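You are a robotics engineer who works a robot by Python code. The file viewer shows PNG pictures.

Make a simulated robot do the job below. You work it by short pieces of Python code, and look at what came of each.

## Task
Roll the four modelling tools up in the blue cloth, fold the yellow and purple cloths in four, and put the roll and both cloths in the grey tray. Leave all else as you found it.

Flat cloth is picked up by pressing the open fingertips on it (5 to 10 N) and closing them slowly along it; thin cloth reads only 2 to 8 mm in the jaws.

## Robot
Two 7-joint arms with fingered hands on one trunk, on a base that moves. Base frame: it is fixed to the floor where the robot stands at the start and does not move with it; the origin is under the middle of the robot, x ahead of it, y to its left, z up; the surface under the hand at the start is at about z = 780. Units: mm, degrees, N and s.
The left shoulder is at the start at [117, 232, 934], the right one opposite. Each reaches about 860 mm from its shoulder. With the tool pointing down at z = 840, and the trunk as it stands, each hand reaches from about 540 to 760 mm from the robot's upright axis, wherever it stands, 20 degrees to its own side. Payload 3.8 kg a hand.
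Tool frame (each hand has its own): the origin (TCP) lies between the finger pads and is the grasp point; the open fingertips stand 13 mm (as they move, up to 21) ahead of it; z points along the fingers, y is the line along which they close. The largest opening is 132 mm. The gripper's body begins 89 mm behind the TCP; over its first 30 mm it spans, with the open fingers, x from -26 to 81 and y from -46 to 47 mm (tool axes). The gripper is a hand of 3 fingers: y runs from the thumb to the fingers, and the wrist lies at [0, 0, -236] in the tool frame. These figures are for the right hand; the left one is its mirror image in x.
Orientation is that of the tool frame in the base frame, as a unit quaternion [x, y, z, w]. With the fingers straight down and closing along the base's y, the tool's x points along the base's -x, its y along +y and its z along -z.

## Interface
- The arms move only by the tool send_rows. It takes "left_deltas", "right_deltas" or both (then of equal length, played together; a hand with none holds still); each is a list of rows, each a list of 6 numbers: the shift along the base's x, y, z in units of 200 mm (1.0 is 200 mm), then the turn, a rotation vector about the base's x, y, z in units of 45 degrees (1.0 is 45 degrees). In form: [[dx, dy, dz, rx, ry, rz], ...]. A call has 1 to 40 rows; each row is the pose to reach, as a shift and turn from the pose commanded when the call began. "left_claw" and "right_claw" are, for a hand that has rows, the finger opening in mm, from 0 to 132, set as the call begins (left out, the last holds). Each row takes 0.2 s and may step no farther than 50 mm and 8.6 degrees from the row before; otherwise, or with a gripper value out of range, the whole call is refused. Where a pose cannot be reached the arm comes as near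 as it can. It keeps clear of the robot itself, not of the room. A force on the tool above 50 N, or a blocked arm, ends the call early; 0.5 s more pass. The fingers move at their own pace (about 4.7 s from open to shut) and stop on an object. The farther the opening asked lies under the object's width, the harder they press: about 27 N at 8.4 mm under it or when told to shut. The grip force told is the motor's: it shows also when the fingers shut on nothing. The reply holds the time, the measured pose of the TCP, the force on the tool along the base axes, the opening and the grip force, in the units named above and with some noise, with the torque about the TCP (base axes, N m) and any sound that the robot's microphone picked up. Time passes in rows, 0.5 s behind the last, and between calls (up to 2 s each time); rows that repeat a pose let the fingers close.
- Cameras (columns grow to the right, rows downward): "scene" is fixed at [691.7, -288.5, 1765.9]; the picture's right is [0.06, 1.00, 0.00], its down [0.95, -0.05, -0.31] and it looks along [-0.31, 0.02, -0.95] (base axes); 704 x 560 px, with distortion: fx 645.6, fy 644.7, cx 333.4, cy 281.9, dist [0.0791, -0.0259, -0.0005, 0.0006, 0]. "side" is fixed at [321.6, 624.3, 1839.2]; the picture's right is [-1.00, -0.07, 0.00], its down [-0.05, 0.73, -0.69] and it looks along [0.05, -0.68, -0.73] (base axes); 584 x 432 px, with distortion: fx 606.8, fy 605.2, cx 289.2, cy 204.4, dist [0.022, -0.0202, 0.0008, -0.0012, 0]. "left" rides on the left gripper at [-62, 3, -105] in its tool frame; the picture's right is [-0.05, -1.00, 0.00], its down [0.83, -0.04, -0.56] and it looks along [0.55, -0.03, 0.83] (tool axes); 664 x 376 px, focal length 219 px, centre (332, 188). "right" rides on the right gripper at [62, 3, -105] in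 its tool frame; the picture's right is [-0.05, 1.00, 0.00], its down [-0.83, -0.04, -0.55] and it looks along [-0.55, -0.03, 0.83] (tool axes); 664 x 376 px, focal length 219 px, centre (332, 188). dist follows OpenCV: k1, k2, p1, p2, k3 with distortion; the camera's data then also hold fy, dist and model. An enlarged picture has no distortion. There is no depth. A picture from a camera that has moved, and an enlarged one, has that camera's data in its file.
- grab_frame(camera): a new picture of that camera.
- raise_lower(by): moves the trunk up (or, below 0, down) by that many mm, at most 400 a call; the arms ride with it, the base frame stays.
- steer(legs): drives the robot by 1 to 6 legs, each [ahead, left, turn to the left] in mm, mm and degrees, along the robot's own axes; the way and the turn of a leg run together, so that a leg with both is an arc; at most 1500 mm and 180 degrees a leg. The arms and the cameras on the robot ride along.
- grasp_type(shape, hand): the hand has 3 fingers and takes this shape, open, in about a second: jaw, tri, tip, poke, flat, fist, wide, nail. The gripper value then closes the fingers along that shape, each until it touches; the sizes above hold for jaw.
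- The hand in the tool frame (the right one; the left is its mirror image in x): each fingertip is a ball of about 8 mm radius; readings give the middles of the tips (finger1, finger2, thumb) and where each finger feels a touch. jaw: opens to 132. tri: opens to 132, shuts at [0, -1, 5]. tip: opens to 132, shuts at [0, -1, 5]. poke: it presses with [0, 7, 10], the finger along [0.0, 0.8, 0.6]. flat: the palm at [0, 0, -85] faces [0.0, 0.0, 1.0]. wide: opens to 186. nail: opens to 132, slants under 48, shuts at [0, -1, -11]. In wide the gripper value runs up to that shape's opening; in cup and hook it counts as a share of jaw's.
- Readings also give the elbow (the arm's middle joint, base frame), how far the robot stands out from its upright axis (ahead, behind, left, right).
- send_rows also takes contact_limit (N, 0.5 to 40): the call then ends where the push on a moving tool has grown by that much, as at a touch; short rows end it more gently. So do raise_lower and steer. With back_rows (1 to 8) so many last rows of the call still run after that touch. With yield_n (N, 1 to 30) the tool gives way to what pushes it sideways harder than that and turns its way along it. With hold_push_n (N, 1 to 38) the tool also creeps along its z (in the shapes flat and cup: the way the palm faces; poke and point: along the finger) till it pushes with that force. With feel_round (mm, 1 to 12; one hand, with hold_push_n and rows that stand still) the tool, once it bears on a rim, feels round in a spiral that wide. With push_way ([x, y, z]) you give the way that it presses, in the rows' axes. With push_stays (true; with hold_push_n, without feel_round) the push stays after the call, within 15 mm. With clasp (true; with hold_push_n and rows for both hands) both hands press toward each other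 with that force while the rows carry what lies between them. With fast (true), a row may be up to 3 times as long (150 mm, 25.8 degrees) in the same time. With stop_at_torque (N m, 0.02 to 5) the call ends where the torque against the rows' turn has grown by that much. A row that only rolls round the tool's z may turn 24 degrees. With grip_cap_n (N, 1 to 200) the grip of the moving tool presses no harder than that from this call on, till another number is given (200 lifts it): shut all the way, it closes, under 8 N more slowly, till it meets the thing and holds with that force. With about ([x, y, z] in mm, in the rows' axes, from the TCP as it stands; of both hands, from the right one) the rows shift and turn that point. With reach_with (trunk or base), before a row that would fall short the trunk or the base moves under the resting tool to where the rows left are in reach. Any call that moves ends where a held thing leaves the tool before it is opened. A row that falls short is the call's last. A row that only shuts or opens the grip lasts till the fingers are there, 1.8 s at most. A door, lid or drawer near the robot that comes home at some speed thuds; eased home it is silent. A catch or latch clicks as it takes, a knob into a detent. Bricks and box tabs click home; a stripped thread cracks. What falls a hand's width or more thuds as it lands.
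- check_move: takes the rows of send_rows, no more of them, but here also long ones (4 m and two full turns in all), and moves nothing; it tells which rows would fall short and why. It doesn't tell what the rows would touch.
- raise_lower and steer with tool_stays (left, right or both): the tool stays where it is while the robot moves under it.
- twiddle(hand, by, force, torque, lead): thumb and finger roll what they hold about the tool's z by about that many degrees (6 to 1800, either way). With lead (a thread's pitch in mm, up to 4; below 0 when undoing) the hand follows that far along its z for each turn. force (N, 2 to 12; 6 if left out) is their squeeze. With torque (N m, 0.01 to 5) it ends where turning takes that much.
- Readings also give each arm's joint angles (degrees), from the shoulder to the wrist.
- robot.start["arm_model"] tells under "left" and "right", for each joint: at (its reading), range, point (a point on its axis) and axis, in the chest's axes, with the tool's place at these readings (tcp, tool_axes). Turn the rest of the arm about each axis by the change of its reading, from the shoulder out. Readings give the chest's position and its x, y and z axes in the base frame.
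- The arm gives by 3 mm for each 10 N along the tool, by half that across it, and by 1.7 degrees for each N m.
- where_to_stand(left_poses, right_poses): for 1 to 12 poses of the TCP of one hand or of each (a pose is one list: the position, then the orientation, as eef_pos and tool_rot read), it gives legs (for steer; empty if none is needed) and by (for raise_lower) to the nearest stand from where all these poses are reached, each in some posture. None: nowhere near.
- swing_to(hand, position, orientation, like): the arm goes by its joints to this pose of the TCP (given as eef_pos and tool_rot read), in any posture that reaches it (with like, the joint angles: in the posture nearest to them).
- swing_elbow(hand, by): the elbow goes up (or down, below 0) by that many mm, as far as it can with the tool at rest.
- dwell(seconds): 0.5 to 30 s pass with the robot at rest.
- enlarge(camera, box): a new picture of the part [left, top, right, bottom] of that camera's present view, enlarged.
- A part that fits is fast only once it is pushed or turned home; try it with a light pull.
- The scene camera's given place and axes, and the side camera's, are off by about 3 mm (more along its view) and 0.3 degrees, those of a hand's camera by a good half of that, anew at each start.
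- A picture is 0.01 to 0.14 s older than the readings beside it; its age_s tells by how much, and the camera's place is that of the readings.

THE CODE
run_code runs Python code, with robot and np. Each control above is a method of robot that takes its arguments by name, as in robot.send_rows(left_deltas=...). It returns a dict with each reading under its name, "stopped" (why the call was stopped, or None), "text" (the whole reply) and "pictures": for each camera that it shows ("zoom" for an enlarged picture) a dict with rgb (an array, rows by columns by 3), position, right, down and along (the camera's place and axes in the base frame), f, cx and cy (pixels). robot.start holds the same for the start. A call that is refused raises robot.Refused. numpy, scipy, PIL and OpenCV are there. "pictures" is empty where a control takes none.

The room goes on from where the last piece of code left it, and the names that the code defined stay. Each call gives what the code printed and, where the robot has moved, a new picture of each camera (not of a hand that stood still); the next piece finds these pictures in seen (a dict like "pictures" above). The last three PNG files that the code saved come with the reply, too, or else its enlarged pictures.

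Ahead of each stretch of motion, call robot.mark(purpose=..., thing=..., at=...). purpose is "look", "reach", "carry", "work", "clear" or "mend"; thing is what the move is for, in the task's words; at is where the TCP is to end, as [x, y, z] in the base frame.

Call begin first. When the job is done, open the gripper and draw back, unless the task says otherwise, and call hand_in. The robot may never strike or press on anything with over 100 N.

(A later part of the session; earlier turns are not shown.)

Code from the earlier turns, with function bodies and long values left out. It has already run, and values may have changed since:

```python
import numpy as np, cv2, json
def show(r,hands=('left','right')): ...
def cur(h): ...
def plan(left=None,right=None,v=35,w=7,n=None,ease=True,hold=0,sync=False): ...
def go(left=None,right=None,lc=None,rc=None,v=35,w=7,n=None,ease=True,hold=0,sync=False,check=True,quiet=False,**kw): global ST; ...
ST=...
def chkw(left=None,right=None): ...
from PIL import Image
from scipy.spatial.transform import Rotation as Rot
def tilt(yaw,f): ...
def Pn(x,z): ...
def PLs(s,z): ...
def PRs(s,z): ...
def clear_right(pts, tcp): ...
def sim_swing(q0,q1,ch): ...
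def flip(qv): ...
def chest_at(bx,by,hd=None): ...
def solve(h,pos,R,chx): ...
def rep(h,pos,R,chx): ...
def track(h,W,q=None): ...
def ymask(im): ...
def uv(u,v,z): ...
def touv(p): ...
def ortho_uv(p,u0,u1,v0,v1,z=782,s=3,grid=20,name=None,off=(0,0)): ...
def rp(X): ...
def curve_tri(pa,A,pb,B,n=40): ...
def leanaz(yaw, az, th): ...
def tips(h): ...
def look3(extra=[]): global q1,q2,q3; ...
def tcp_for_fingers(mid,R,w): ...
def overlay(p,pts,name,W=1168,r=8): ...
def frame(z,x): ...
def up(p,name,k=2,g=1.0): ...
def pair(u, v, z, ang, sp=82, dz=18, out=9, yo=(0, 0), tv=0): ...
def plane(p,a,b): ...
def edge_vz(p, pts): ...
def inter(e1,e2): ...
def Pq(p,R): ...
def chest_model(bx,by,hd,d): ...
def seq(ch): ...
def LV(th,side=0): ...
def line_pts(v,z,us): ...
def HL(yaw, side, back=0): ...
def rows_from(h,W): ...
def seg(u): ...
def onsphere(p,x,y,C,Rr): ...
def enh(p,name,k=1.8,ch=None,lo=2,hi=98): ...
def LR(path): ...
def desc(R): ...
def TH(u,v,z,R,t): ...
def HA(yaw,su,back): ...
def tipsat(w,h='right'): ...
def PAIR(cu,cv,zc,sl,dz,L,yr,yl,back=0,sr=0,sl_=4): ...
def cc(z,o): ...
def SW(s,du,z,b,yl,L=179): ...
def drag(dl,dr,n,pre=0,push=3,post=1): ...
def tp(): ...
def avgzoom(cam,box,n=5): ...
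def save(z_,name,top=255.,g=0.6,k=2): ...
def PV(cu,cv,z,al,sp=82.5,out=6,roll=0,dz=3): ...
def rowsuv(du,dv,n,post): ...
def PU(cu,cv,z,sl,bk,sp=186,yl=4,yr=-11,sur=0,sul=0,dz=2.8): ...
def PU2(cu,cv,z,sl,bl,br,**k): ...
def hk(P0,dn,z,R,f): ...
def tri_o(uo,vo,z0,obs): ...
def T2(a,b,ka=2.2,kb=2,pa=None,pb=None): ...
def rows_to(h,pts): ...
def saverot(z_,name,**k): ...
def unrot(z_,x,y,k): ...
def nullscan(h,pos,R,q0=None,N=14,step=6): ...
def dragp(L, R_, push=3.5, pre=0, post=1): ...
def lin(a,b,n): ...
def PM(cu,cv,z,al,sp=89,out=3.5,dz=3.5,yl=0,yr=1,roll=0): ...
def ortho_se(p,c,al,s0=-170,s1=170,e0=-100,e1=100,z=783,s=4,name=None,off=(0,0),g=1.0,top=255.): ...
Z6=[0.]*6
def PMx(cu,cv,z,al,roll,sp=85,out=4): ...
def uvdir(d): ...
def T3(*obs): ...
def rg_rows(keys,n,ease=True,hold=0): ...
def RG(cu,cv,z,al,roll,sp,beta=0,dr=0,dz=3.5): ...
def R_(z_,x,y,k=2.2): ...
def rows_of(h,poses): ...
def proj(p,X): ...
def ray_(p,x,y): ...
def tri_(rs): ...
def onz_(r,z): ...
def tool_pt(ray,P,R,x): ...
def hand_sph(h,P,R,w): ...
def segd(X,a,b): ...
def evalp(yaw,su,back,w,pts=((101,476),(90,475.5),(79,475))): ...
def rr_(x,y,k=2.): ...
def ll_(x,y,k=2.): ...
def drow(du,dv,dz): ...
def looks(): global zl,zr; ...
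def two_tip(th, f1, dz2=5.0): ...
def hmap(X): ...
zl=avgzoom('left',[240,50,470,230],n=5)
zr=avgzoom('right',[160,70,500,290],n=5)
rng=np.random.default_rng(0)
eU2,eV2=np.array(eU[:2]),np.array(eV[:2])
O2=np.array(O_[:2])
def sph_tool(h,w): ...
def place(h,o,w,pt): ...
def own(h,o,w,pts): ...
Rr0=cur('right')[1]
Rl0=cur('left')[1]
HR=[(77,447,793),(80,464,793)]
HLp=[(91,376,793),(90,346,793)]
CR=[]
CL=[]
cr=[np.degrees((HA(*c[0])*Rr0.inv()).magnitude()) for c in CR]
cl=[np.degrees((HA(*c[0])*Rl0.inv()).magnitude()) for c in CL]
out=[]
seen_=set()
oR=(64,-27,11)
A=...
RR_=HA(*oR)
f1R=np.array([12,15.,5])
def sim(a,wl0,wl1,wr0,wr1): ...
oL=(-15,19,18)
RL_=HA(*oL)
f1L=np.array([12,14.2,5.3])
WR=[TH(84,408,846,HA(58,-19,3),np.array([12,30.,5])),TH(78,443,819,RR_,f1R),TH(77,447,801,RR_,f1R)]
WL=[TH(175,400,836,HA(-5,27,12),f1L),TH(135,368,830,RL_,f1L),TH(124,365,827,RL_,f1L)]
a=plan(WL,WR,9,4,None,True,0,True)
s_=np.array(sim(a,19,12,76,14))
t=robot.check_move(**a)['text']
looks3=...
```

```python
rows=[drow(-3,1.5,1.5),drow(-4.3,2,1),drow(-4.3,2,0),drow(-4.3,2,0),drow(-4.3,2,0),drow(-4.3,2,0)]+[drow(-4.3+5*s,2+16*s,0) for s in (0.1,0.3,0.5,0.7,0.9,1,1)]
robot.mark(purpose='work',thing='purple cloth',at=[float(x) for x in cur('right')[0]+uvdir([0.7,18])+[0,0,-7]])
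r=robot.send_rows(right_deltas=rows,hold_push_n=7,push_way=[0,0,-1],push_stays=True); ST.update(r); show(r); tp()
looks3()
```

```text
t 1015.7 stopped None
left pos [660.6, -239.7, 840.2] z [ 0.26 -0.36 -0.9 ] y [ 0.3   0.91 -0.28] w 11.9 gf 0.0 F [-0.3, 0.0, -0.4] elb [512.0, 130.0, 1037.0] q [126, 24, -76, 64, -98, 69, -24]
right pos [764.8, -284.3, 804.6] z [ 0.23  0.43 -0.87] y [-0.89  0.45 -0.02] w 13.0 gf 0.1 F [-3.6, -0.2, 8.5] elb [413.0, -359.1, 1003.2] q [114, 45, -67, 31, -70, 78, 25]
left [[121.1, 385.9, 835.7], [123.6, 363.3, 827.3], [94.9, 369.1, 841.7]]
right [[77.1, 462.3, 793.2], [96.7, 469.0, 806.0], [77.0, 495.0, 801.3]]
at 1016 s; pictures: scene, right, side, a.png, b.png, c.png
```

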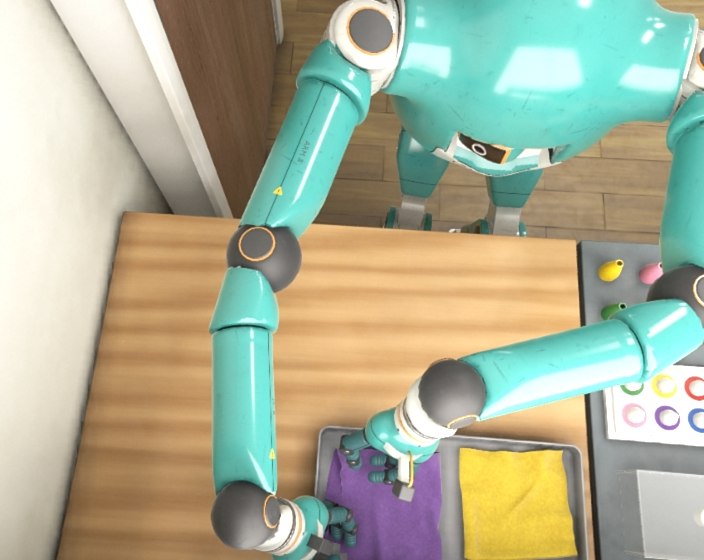

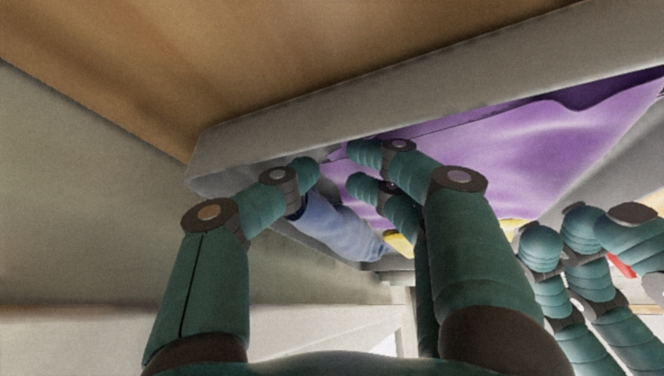

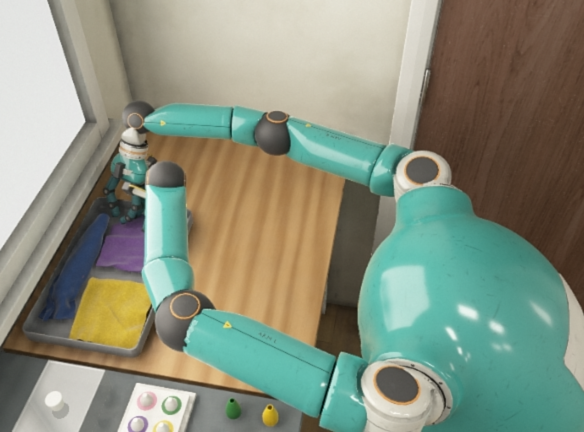

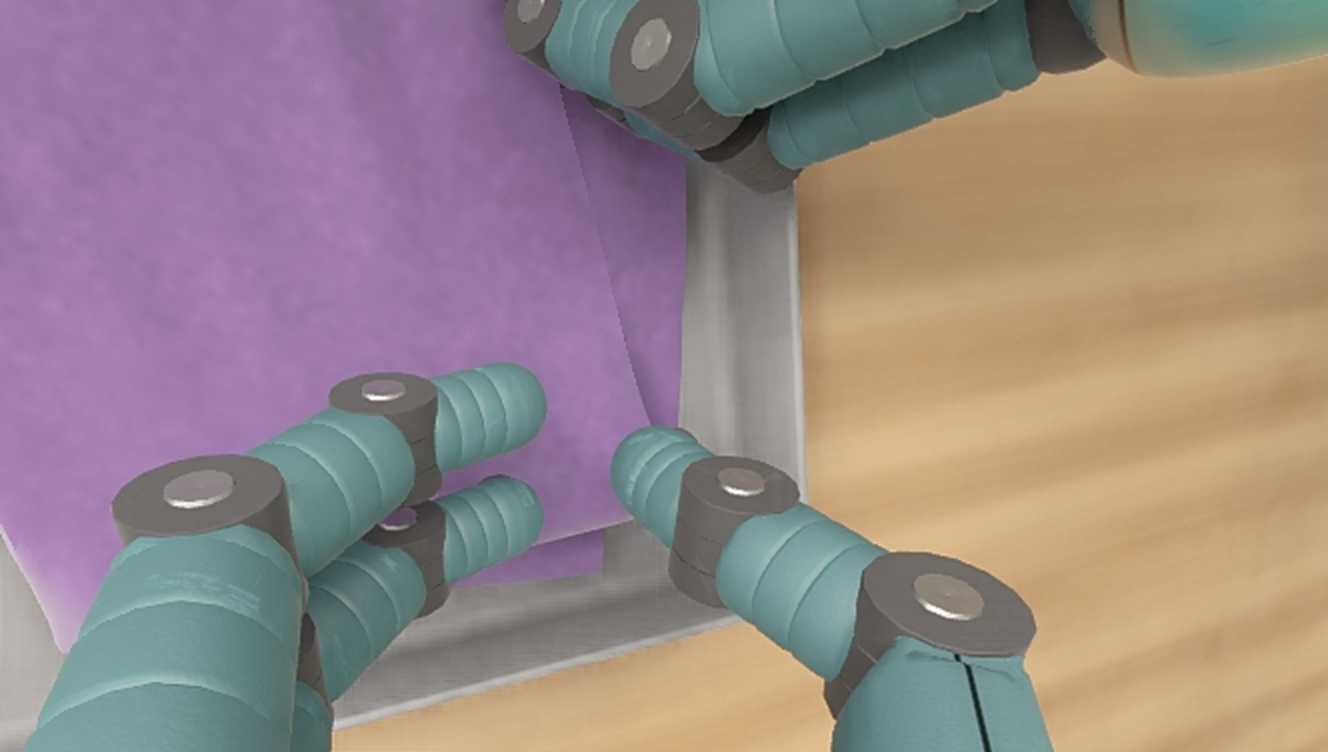

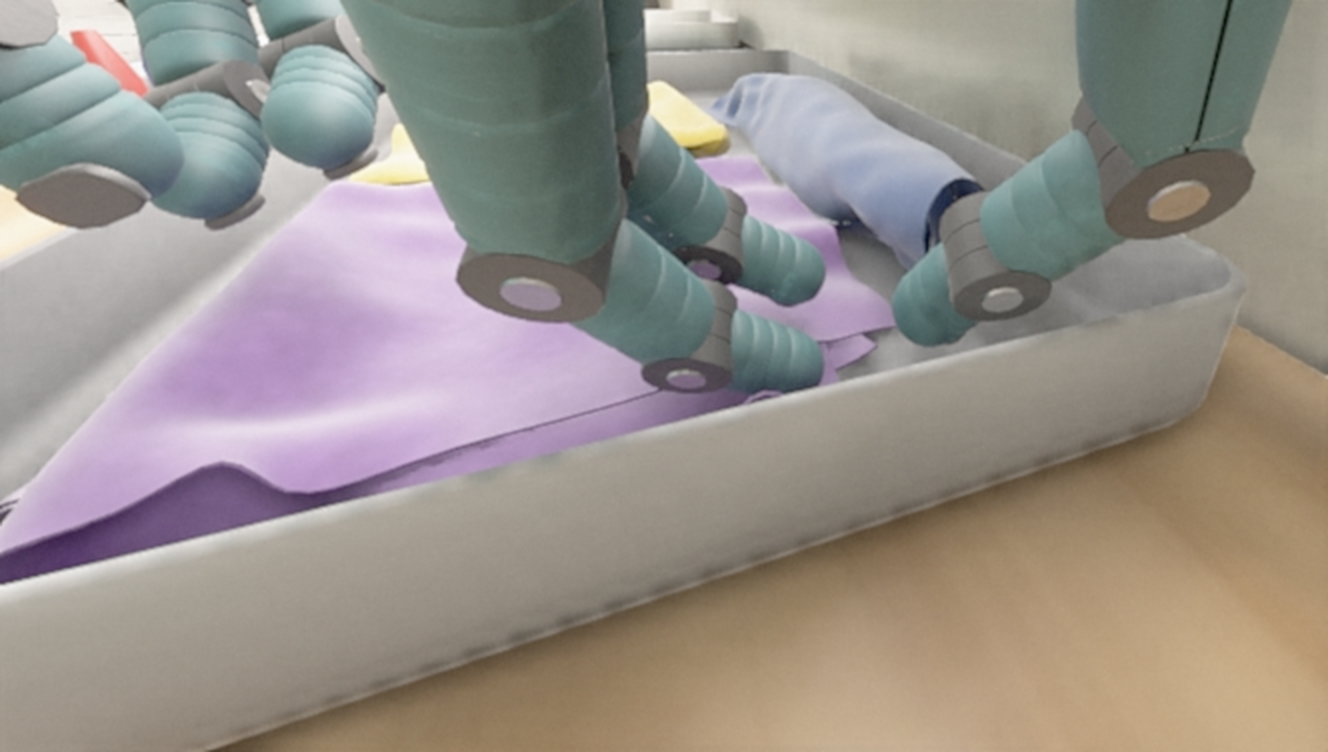

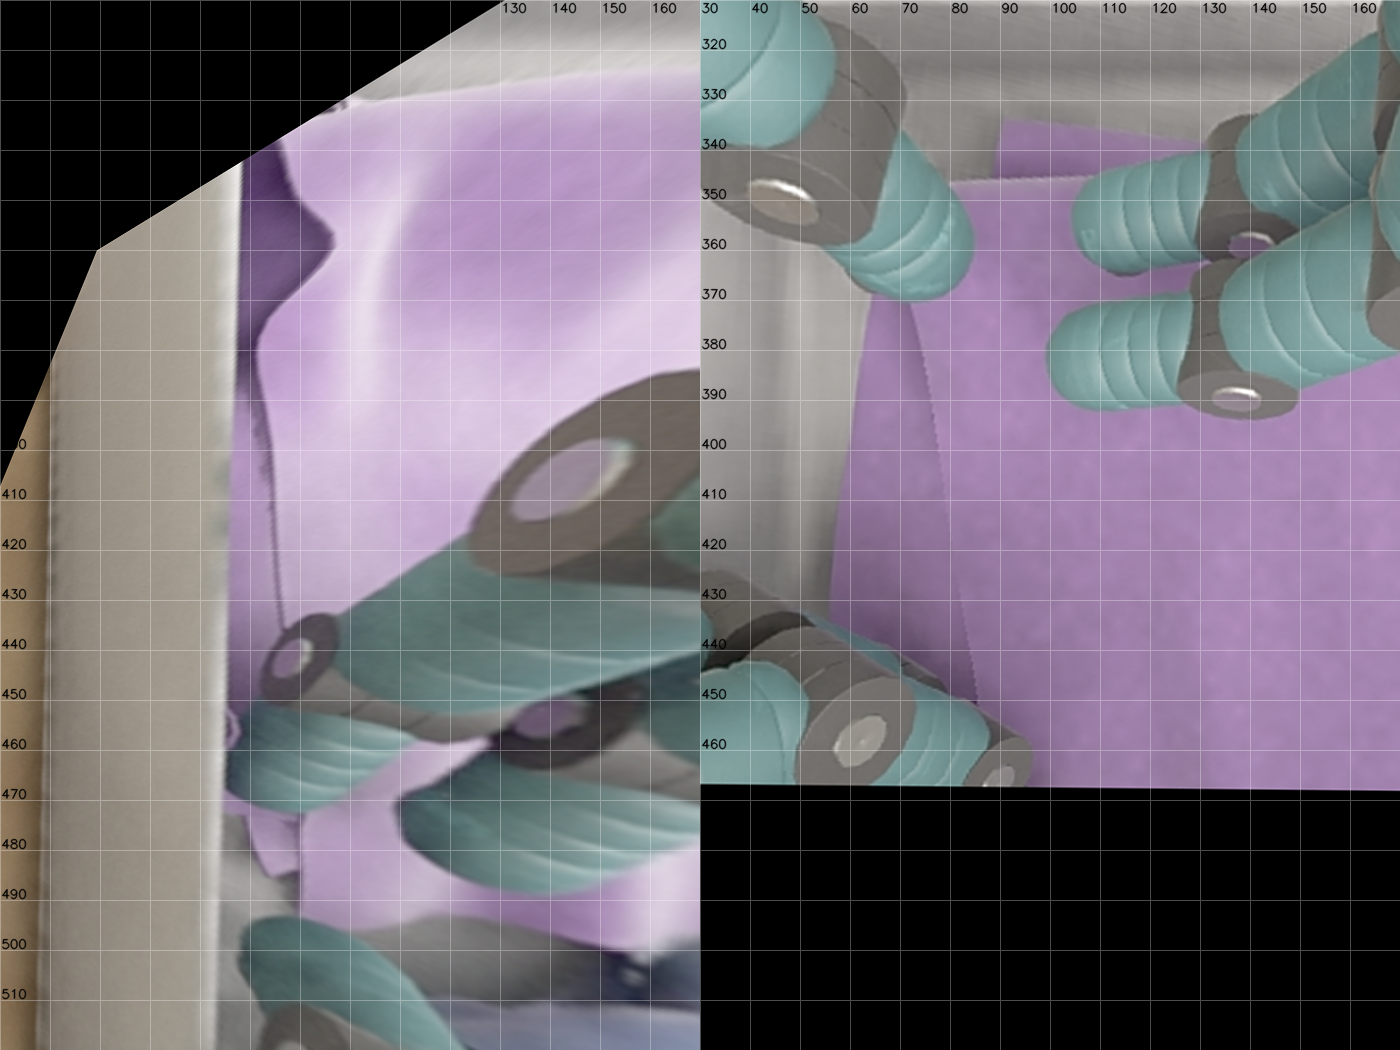

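```python
A=place('right',oR,13,(77,462,793))[0]
for oL_ in ((-15,19,18),(-15,23,18),(-12,26,17)):
    for pt in ((88,379,793),(87,352,793)):
        Y,k=place('left',oL_,12,pt)
        print(oL_,pt,k,'rim',round((np.minimum(segd(Y[:,:3],(42,318,809),(42,554,809)),segd(Y[:,:3],(42,320,809),(400,320,809)))-2-Y[:,3]).min(),1),'hands',round((np.linalg.norm(A[:,None,:3]-Y[None,:,:3],axis=2)-A[:,None,3]-Y[None,:,3]).min()),Y[[0,12,18],:3].round().tolist())
oL=(-15,23,18); RL_=HA(*oL); f1L=np.array(ST['left_fingertips'][1],float); print(f1L)
WL=[TH(102,376,820,HA(-15,21,18),f1L),TH(90,380,809,RL_,f1L),TH(88,380,800,RL_,f1L)]
if chkw(left=WL):
    robot.mark(purpose='reach',thing='purple cloth',at=[float(x) for x in WL[-1][0]])
    r=go(left=WL,v=8,w=4); tp(); looks3()
```

```text
(-15, 19, 18) (88, 379, 793) 9 rim 6.1 hands 23 [[60.0, 385.0, 806.0], [108.0, 377.0, 802.0], [86.0, 401.0, 801.0]]
(-15, 19, 18) (87, 352, 793) 9 rim 5.1 hands 40 [[59.0, 358.0, 806.0], [107.0, 350.0, 802.0], [85.0, 374.0, 801.0]]
(-15, 23, 18) (88, 379, 793) 9 rim 7.8 hands 23 [[61.0, 384.0, 808.0], [109.0, 377.0, 801.0], [86.0, 401.0, 801.0]]
(-15, 23, 18) (87, 352, 793) 9 rim 6.8 hands 44 [[60.0, 357.0, 808.0], [108.0, 350.0, 801.0], [85.0, 374.0, 801.0]]
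(-12, 26, 17) (88, 379, 793) 9 rim 9.4 hands 23 [[62.0, 386.0, 809.0], [109.0, 377.0, 800.0], [88.0, 402.0, 801.0]]
(-12, 26, 17) (87, 352, 793) 9 rim 8.4 hands 44 [[61.0, 359.0, 809.0], [108.0, 350.0, 800.0], [87.0, 375.0, 801.0]]
[12.4 14.4  5.1]
every row is in reach
t 1017.8 stopped None
left pos [673.1, -276.1, 813.7] z [ 0.26 -0.41 -0.87] y [ 0.3   0.89 -0.33] w 11.9 gf 0.1 F [-0.4, -0.2, -0.4] elb [499.1, 97.1, 1016.0] q [124, 17, -75, 52, -98, 63, -30]
  >> ["left joints allow a turn about the tool's z of: [140.0, -200.0]", 'stops so far: 2']
left [[86.1, 402.9, 808.7], [88.4, 380.3, 800.1], [60.5, 385.9, 816.1]]
right [[77.9, 463.1, 793.1], [97.8, 469.7, 805.3], [78.1, 495.6, 800.6]]
at 1018 s; pictures: scene, left, side, a.png, b.png, c.png
```

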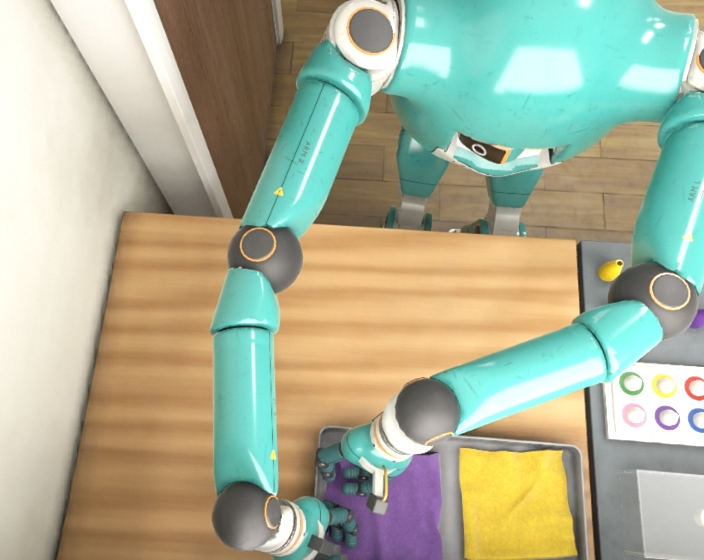

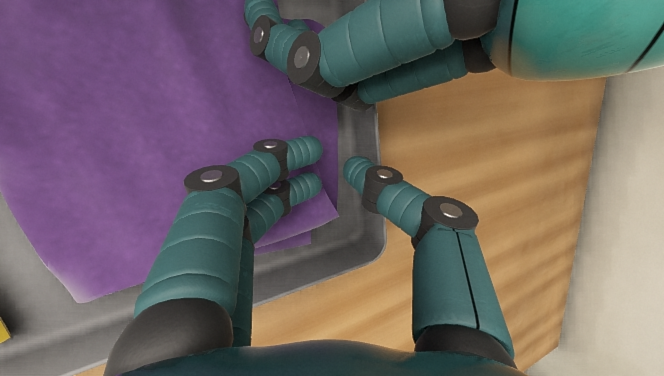

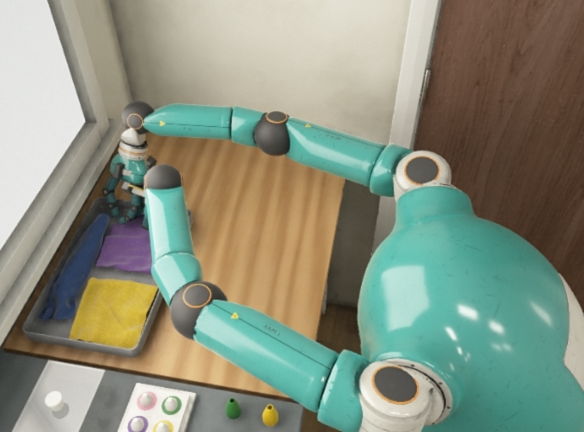

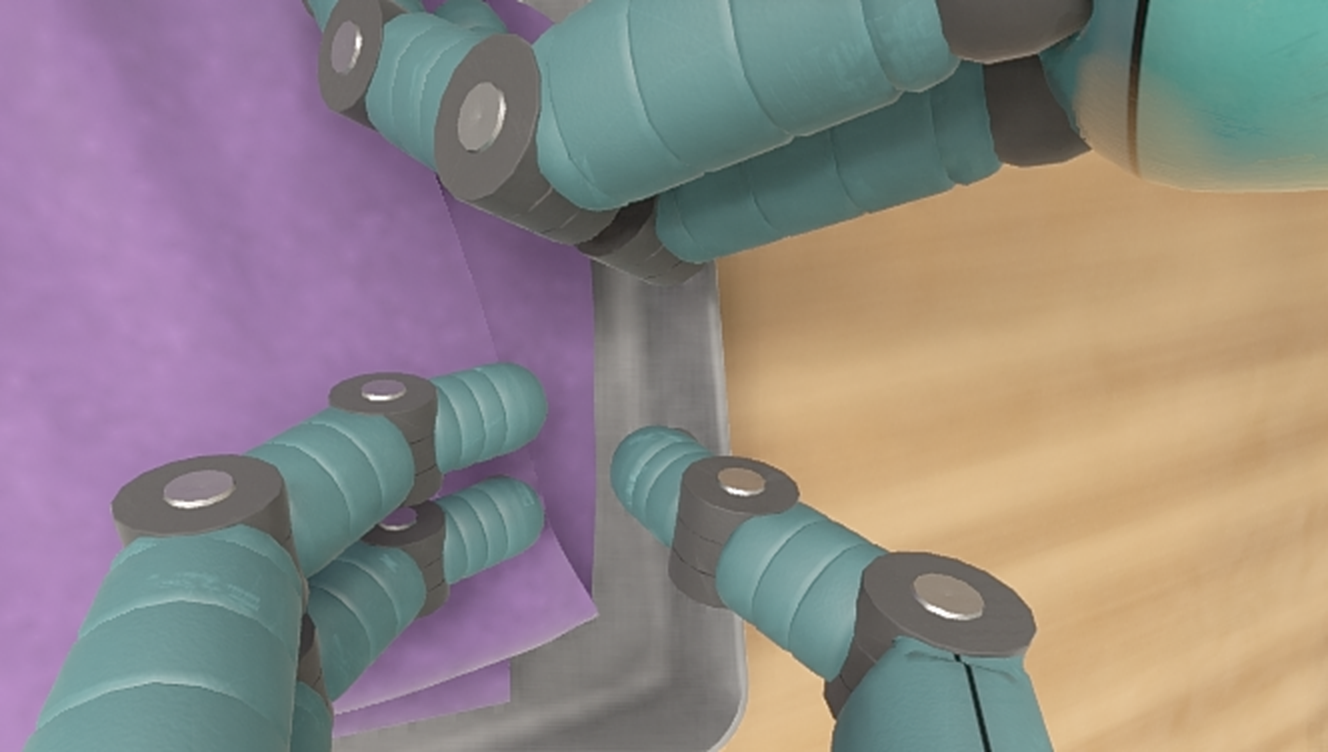

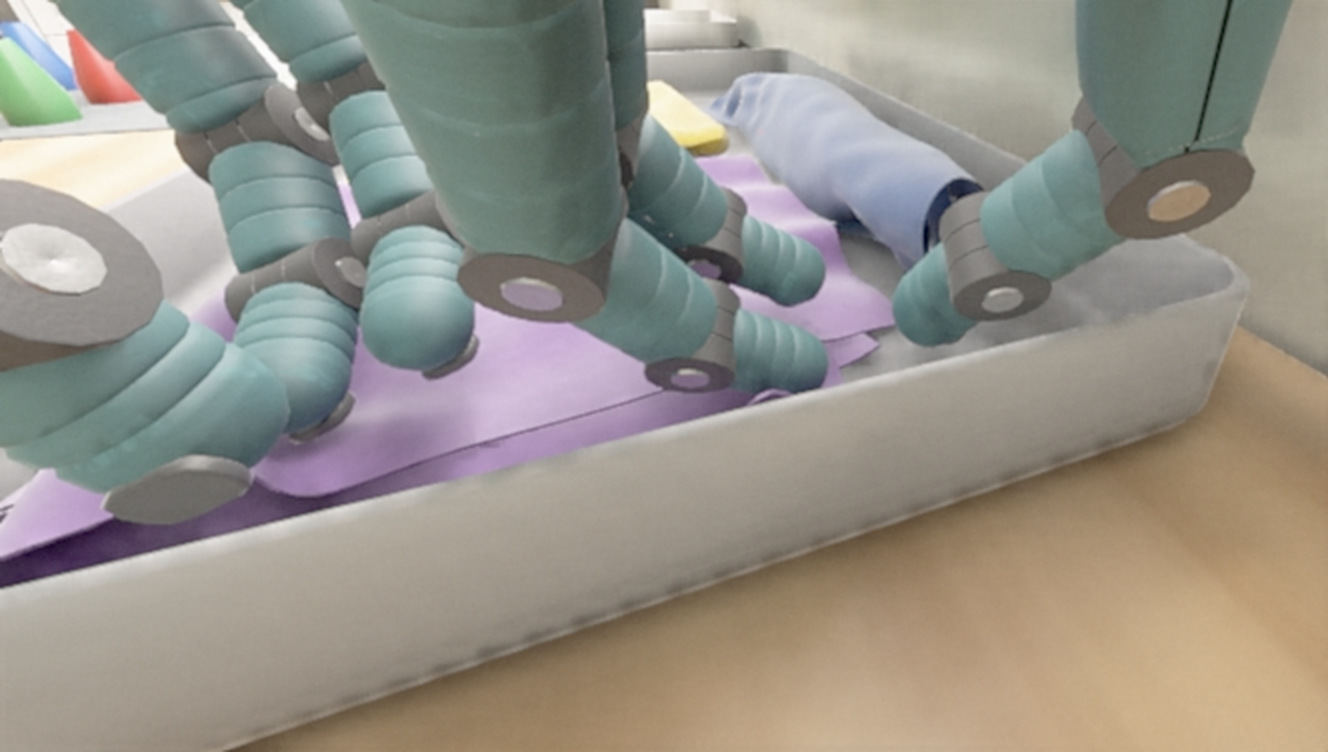

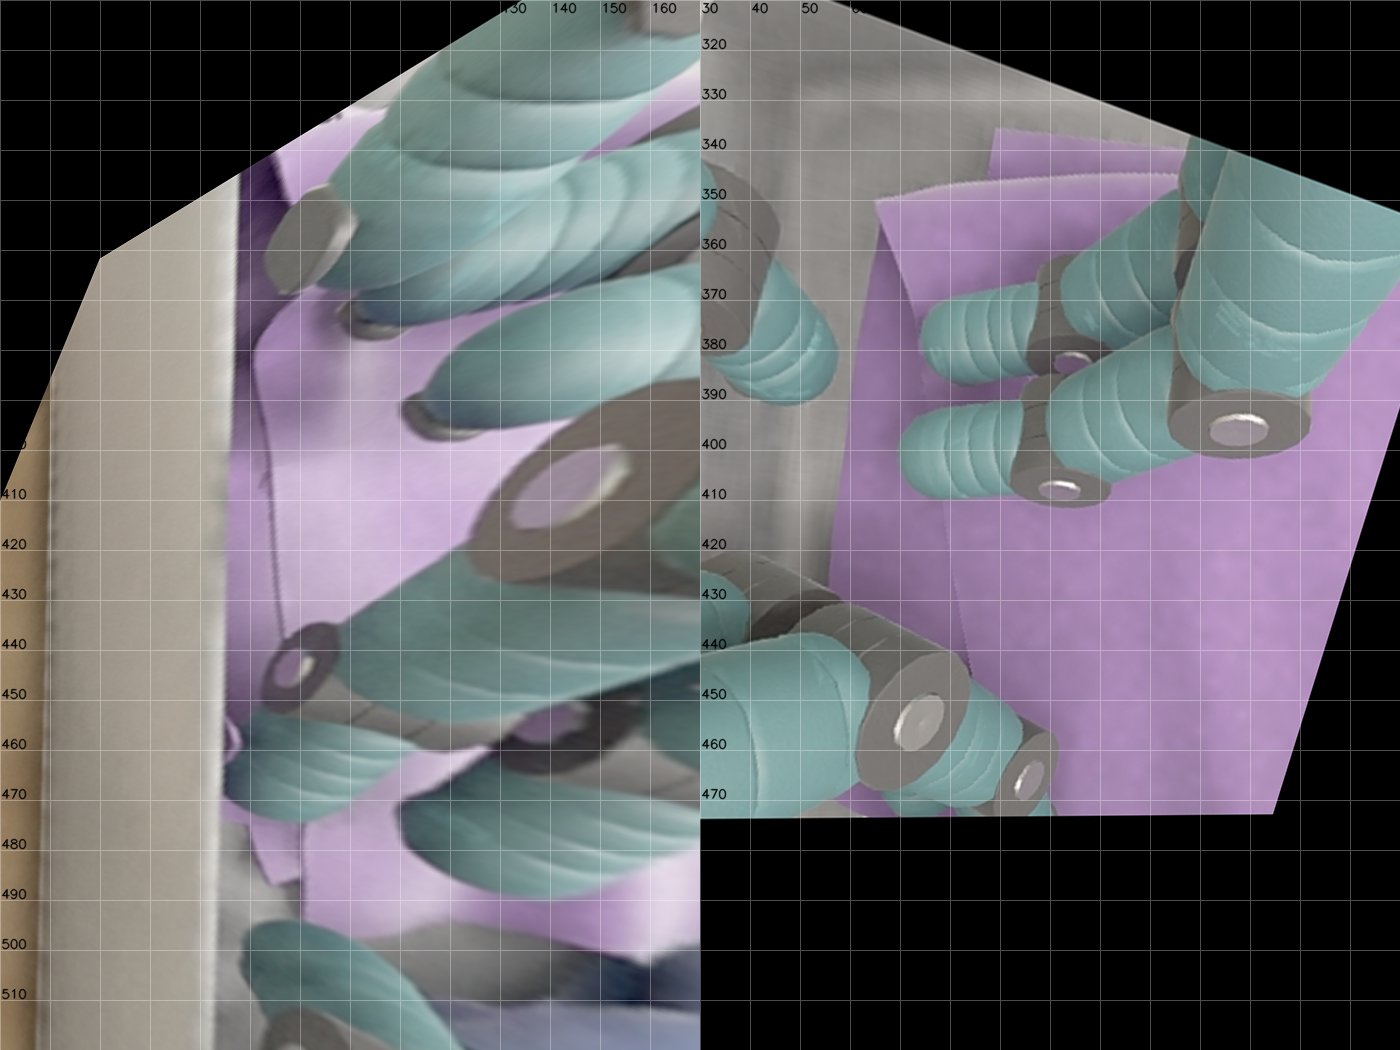

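```python
rows=[Z6]*5+[drow(-0.5*s,-13*s,0) for s in (0.1,0.28,0.46,0.64,0.82,1)]
robot.mark(purpose='work',thing='purple cloth',at=[float(x) for x in cur('left')[0]+uvdir([-1,-26])+[0,0,-9]])
r=robot.send_rows(left_deltas=rows,hold_push_n=2.2,push_way=[0,0,-1]); ST.update(r); show(r); tp()
looks3()
```

```text
t 1020.5 stopped None
left pos [659.8, -274.6, 802.8] z [ 0.26 -0.41 -0.87] y [ 0.31  0.89 -0.33] w 11.5 gf 0.2 F [0.8, -0.1, 2.1] elb [503.0, 104.9, 1011.1] q [123, 18, -76, 57, -100, 62, -26]
right pos [765.3, -283.3, 804.2] z [ 0.23  0.43 -0.87] y [-0.89  0.45 -0.02] w 12.2 gf 0.0 F [-3.0, -0.2, 8.0] elb [412.9, -357.9, 1003.0] q [114, 45, -67, 31, -70, 78, 24]
left [[85.9, 389.5, 797.8], [86.0, 367.4, 790.3], [60.3, 372.5, 805.2]]
right [[78.5, 463.5, 793.0], [97.8, 469.4, 805.6], [78.0, 495.3, 800.9]]
at 1020 s; pictures: scene, left, side, a.png, b.png, c.png
```

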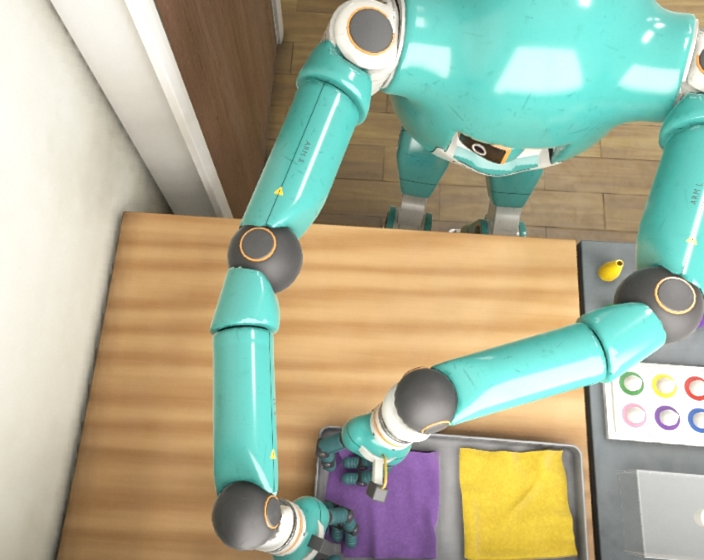

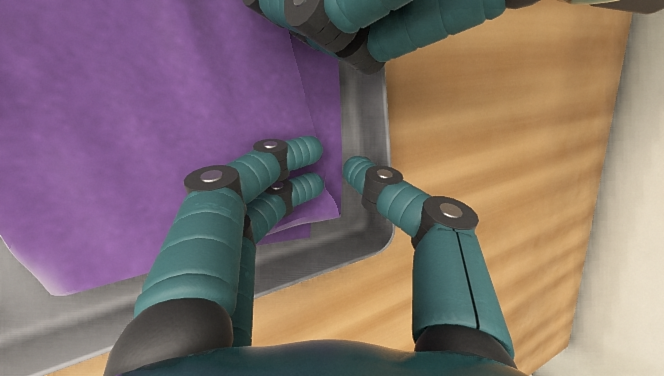

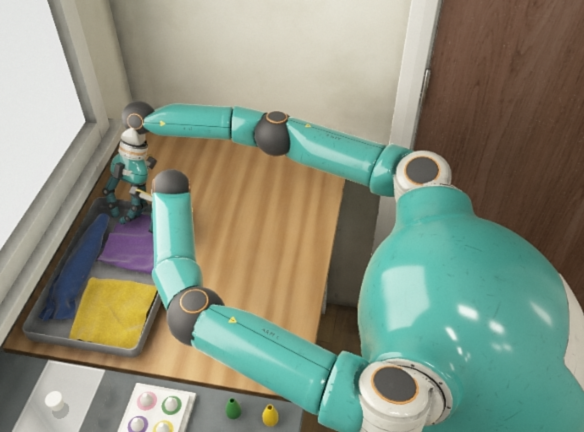

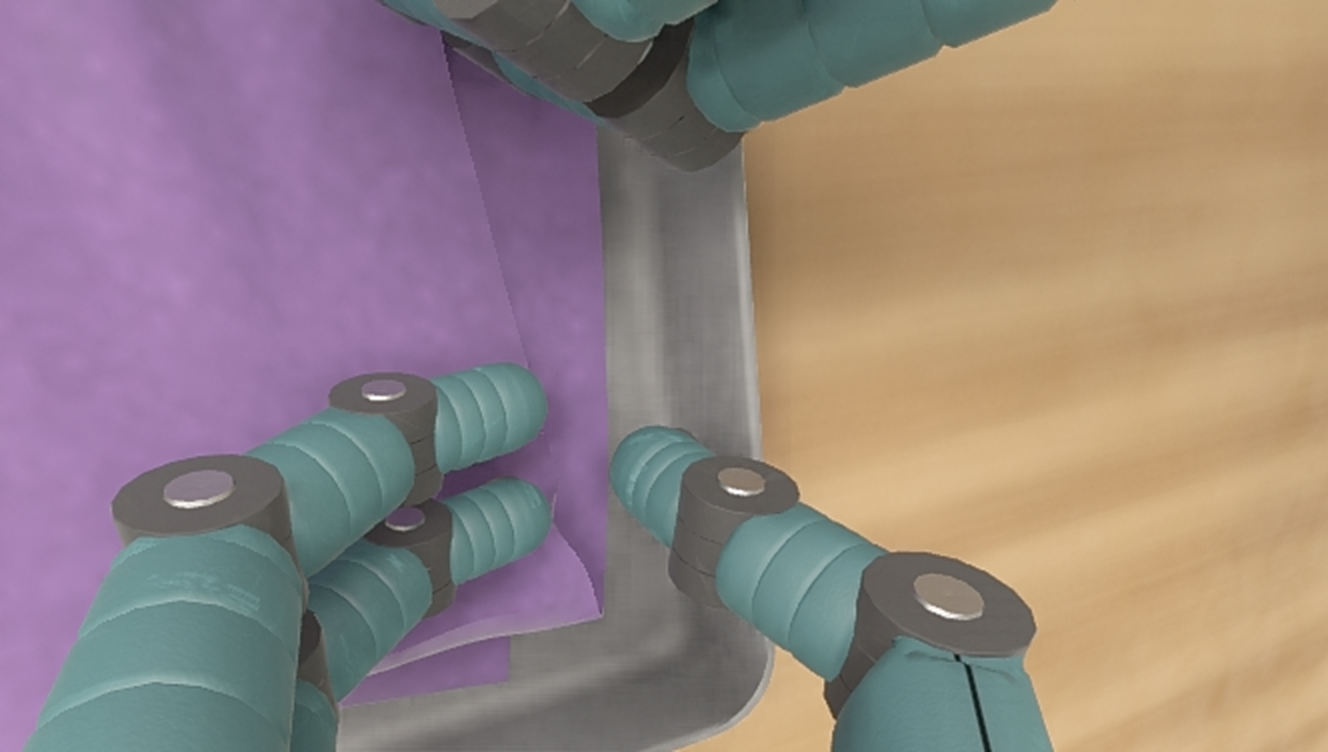

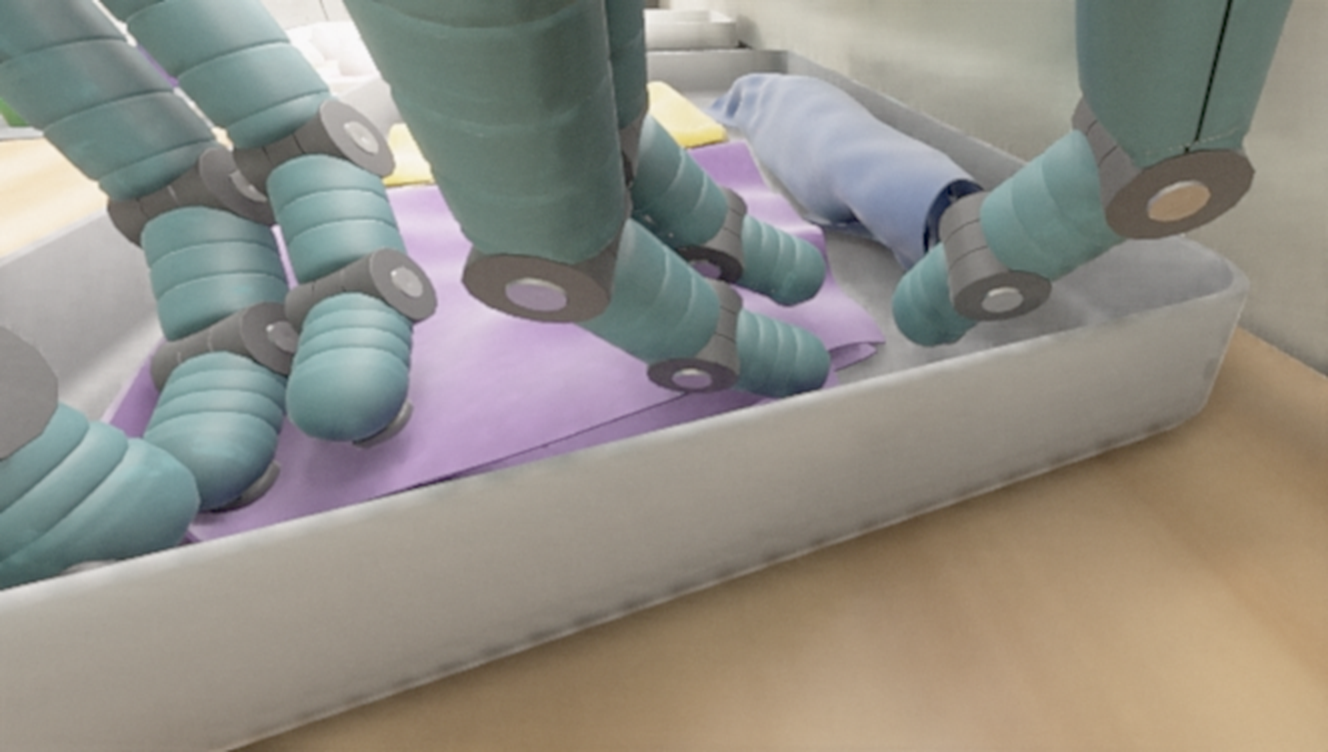

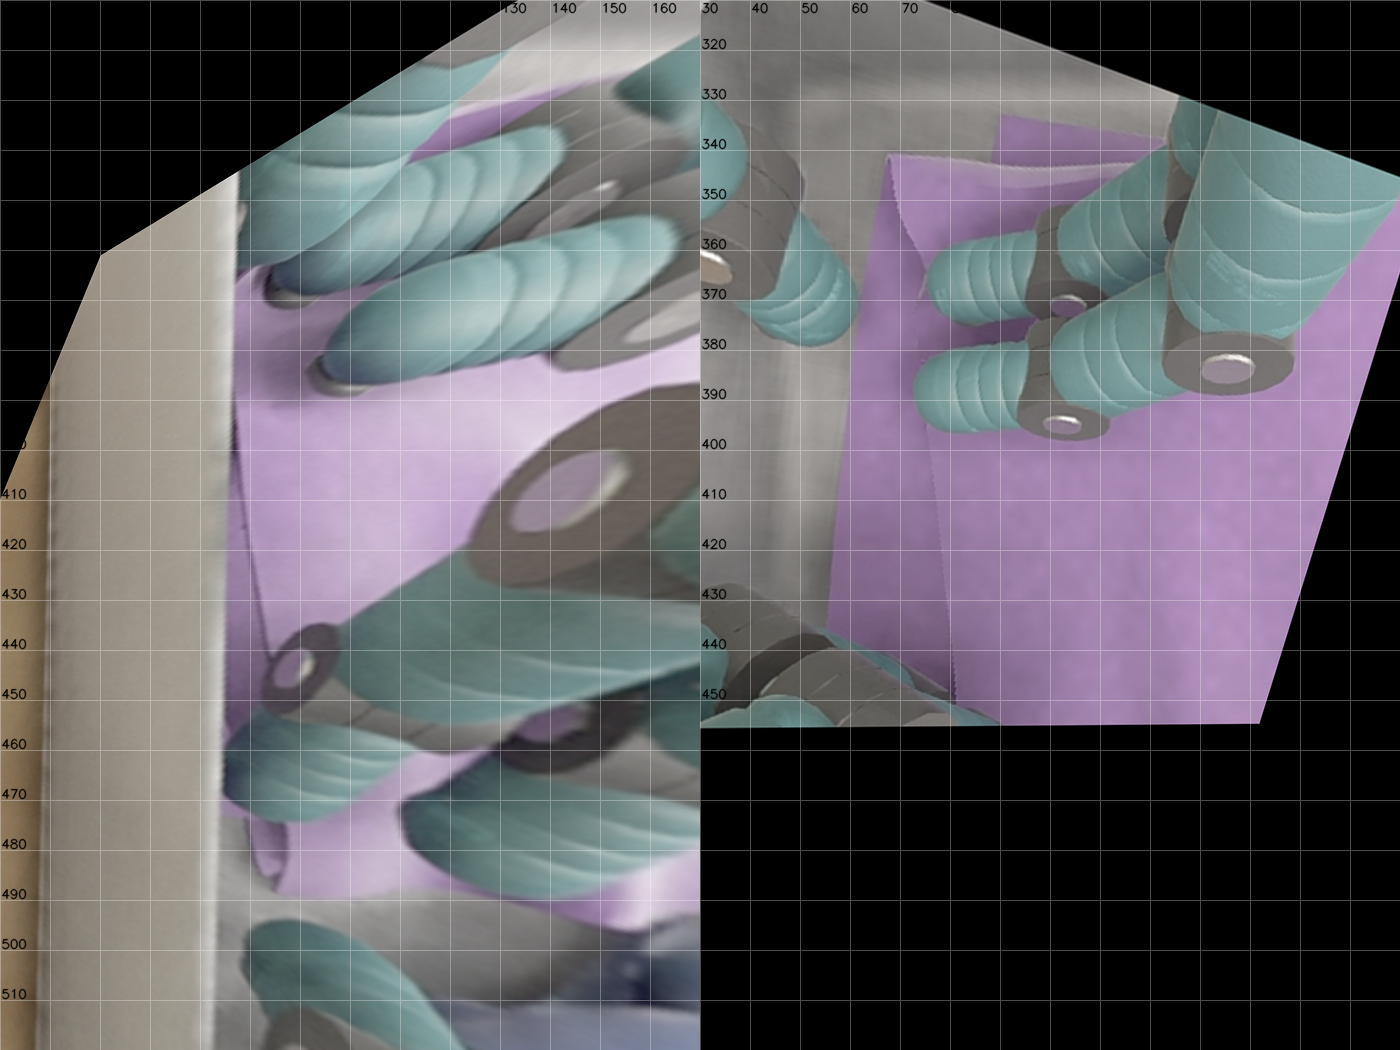

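```python
rows=[drow(-0.5*s,-16*s,0) for s in (0.1,0.25,0.4,0.55,0.7,0.85,1)]
r=robot.send_rows(left_deltas=rows,hold_push_n=2.8,push_way=[0,0,-1]); ST.update(r); show(r); tp()
looks3()
```

```text
t 1022.4 stopped None
left pos [644.2, -273.3, 804.0] z [ 0.26 -0.41 -0.87] y [ 0.3   0.89 -0.33] w 12.2 gf 0.1 F [1.0, -0.4, 3.7] elb [505.9, 111.9, 1013.9] q [123, 20, -77, 63, -101, 63, -21]
right pos [766.0, -283.3, 803.5] z [ 0.23  0.43 -0.87] y [-0.89  0.45 -0.02] w 13.7 gf 0.1 F [-2.1, 0.9, 6.6] elb [414.1, -356.9, 1003.1] q [114, 44, -67, 31, -70, 78, 24]
left [[85.4, 373.9, 799.0], [87.2, 351.7, 790.4], [59.7, 356.9, 806.4]]
right [[78.6, 464.7, 792.7], [97.9, 470.1, 804.9], [78.1, 496.0, 800.2]]
at 1022 s; pictures: scene, left, side, a.png, b.png, c.png
```

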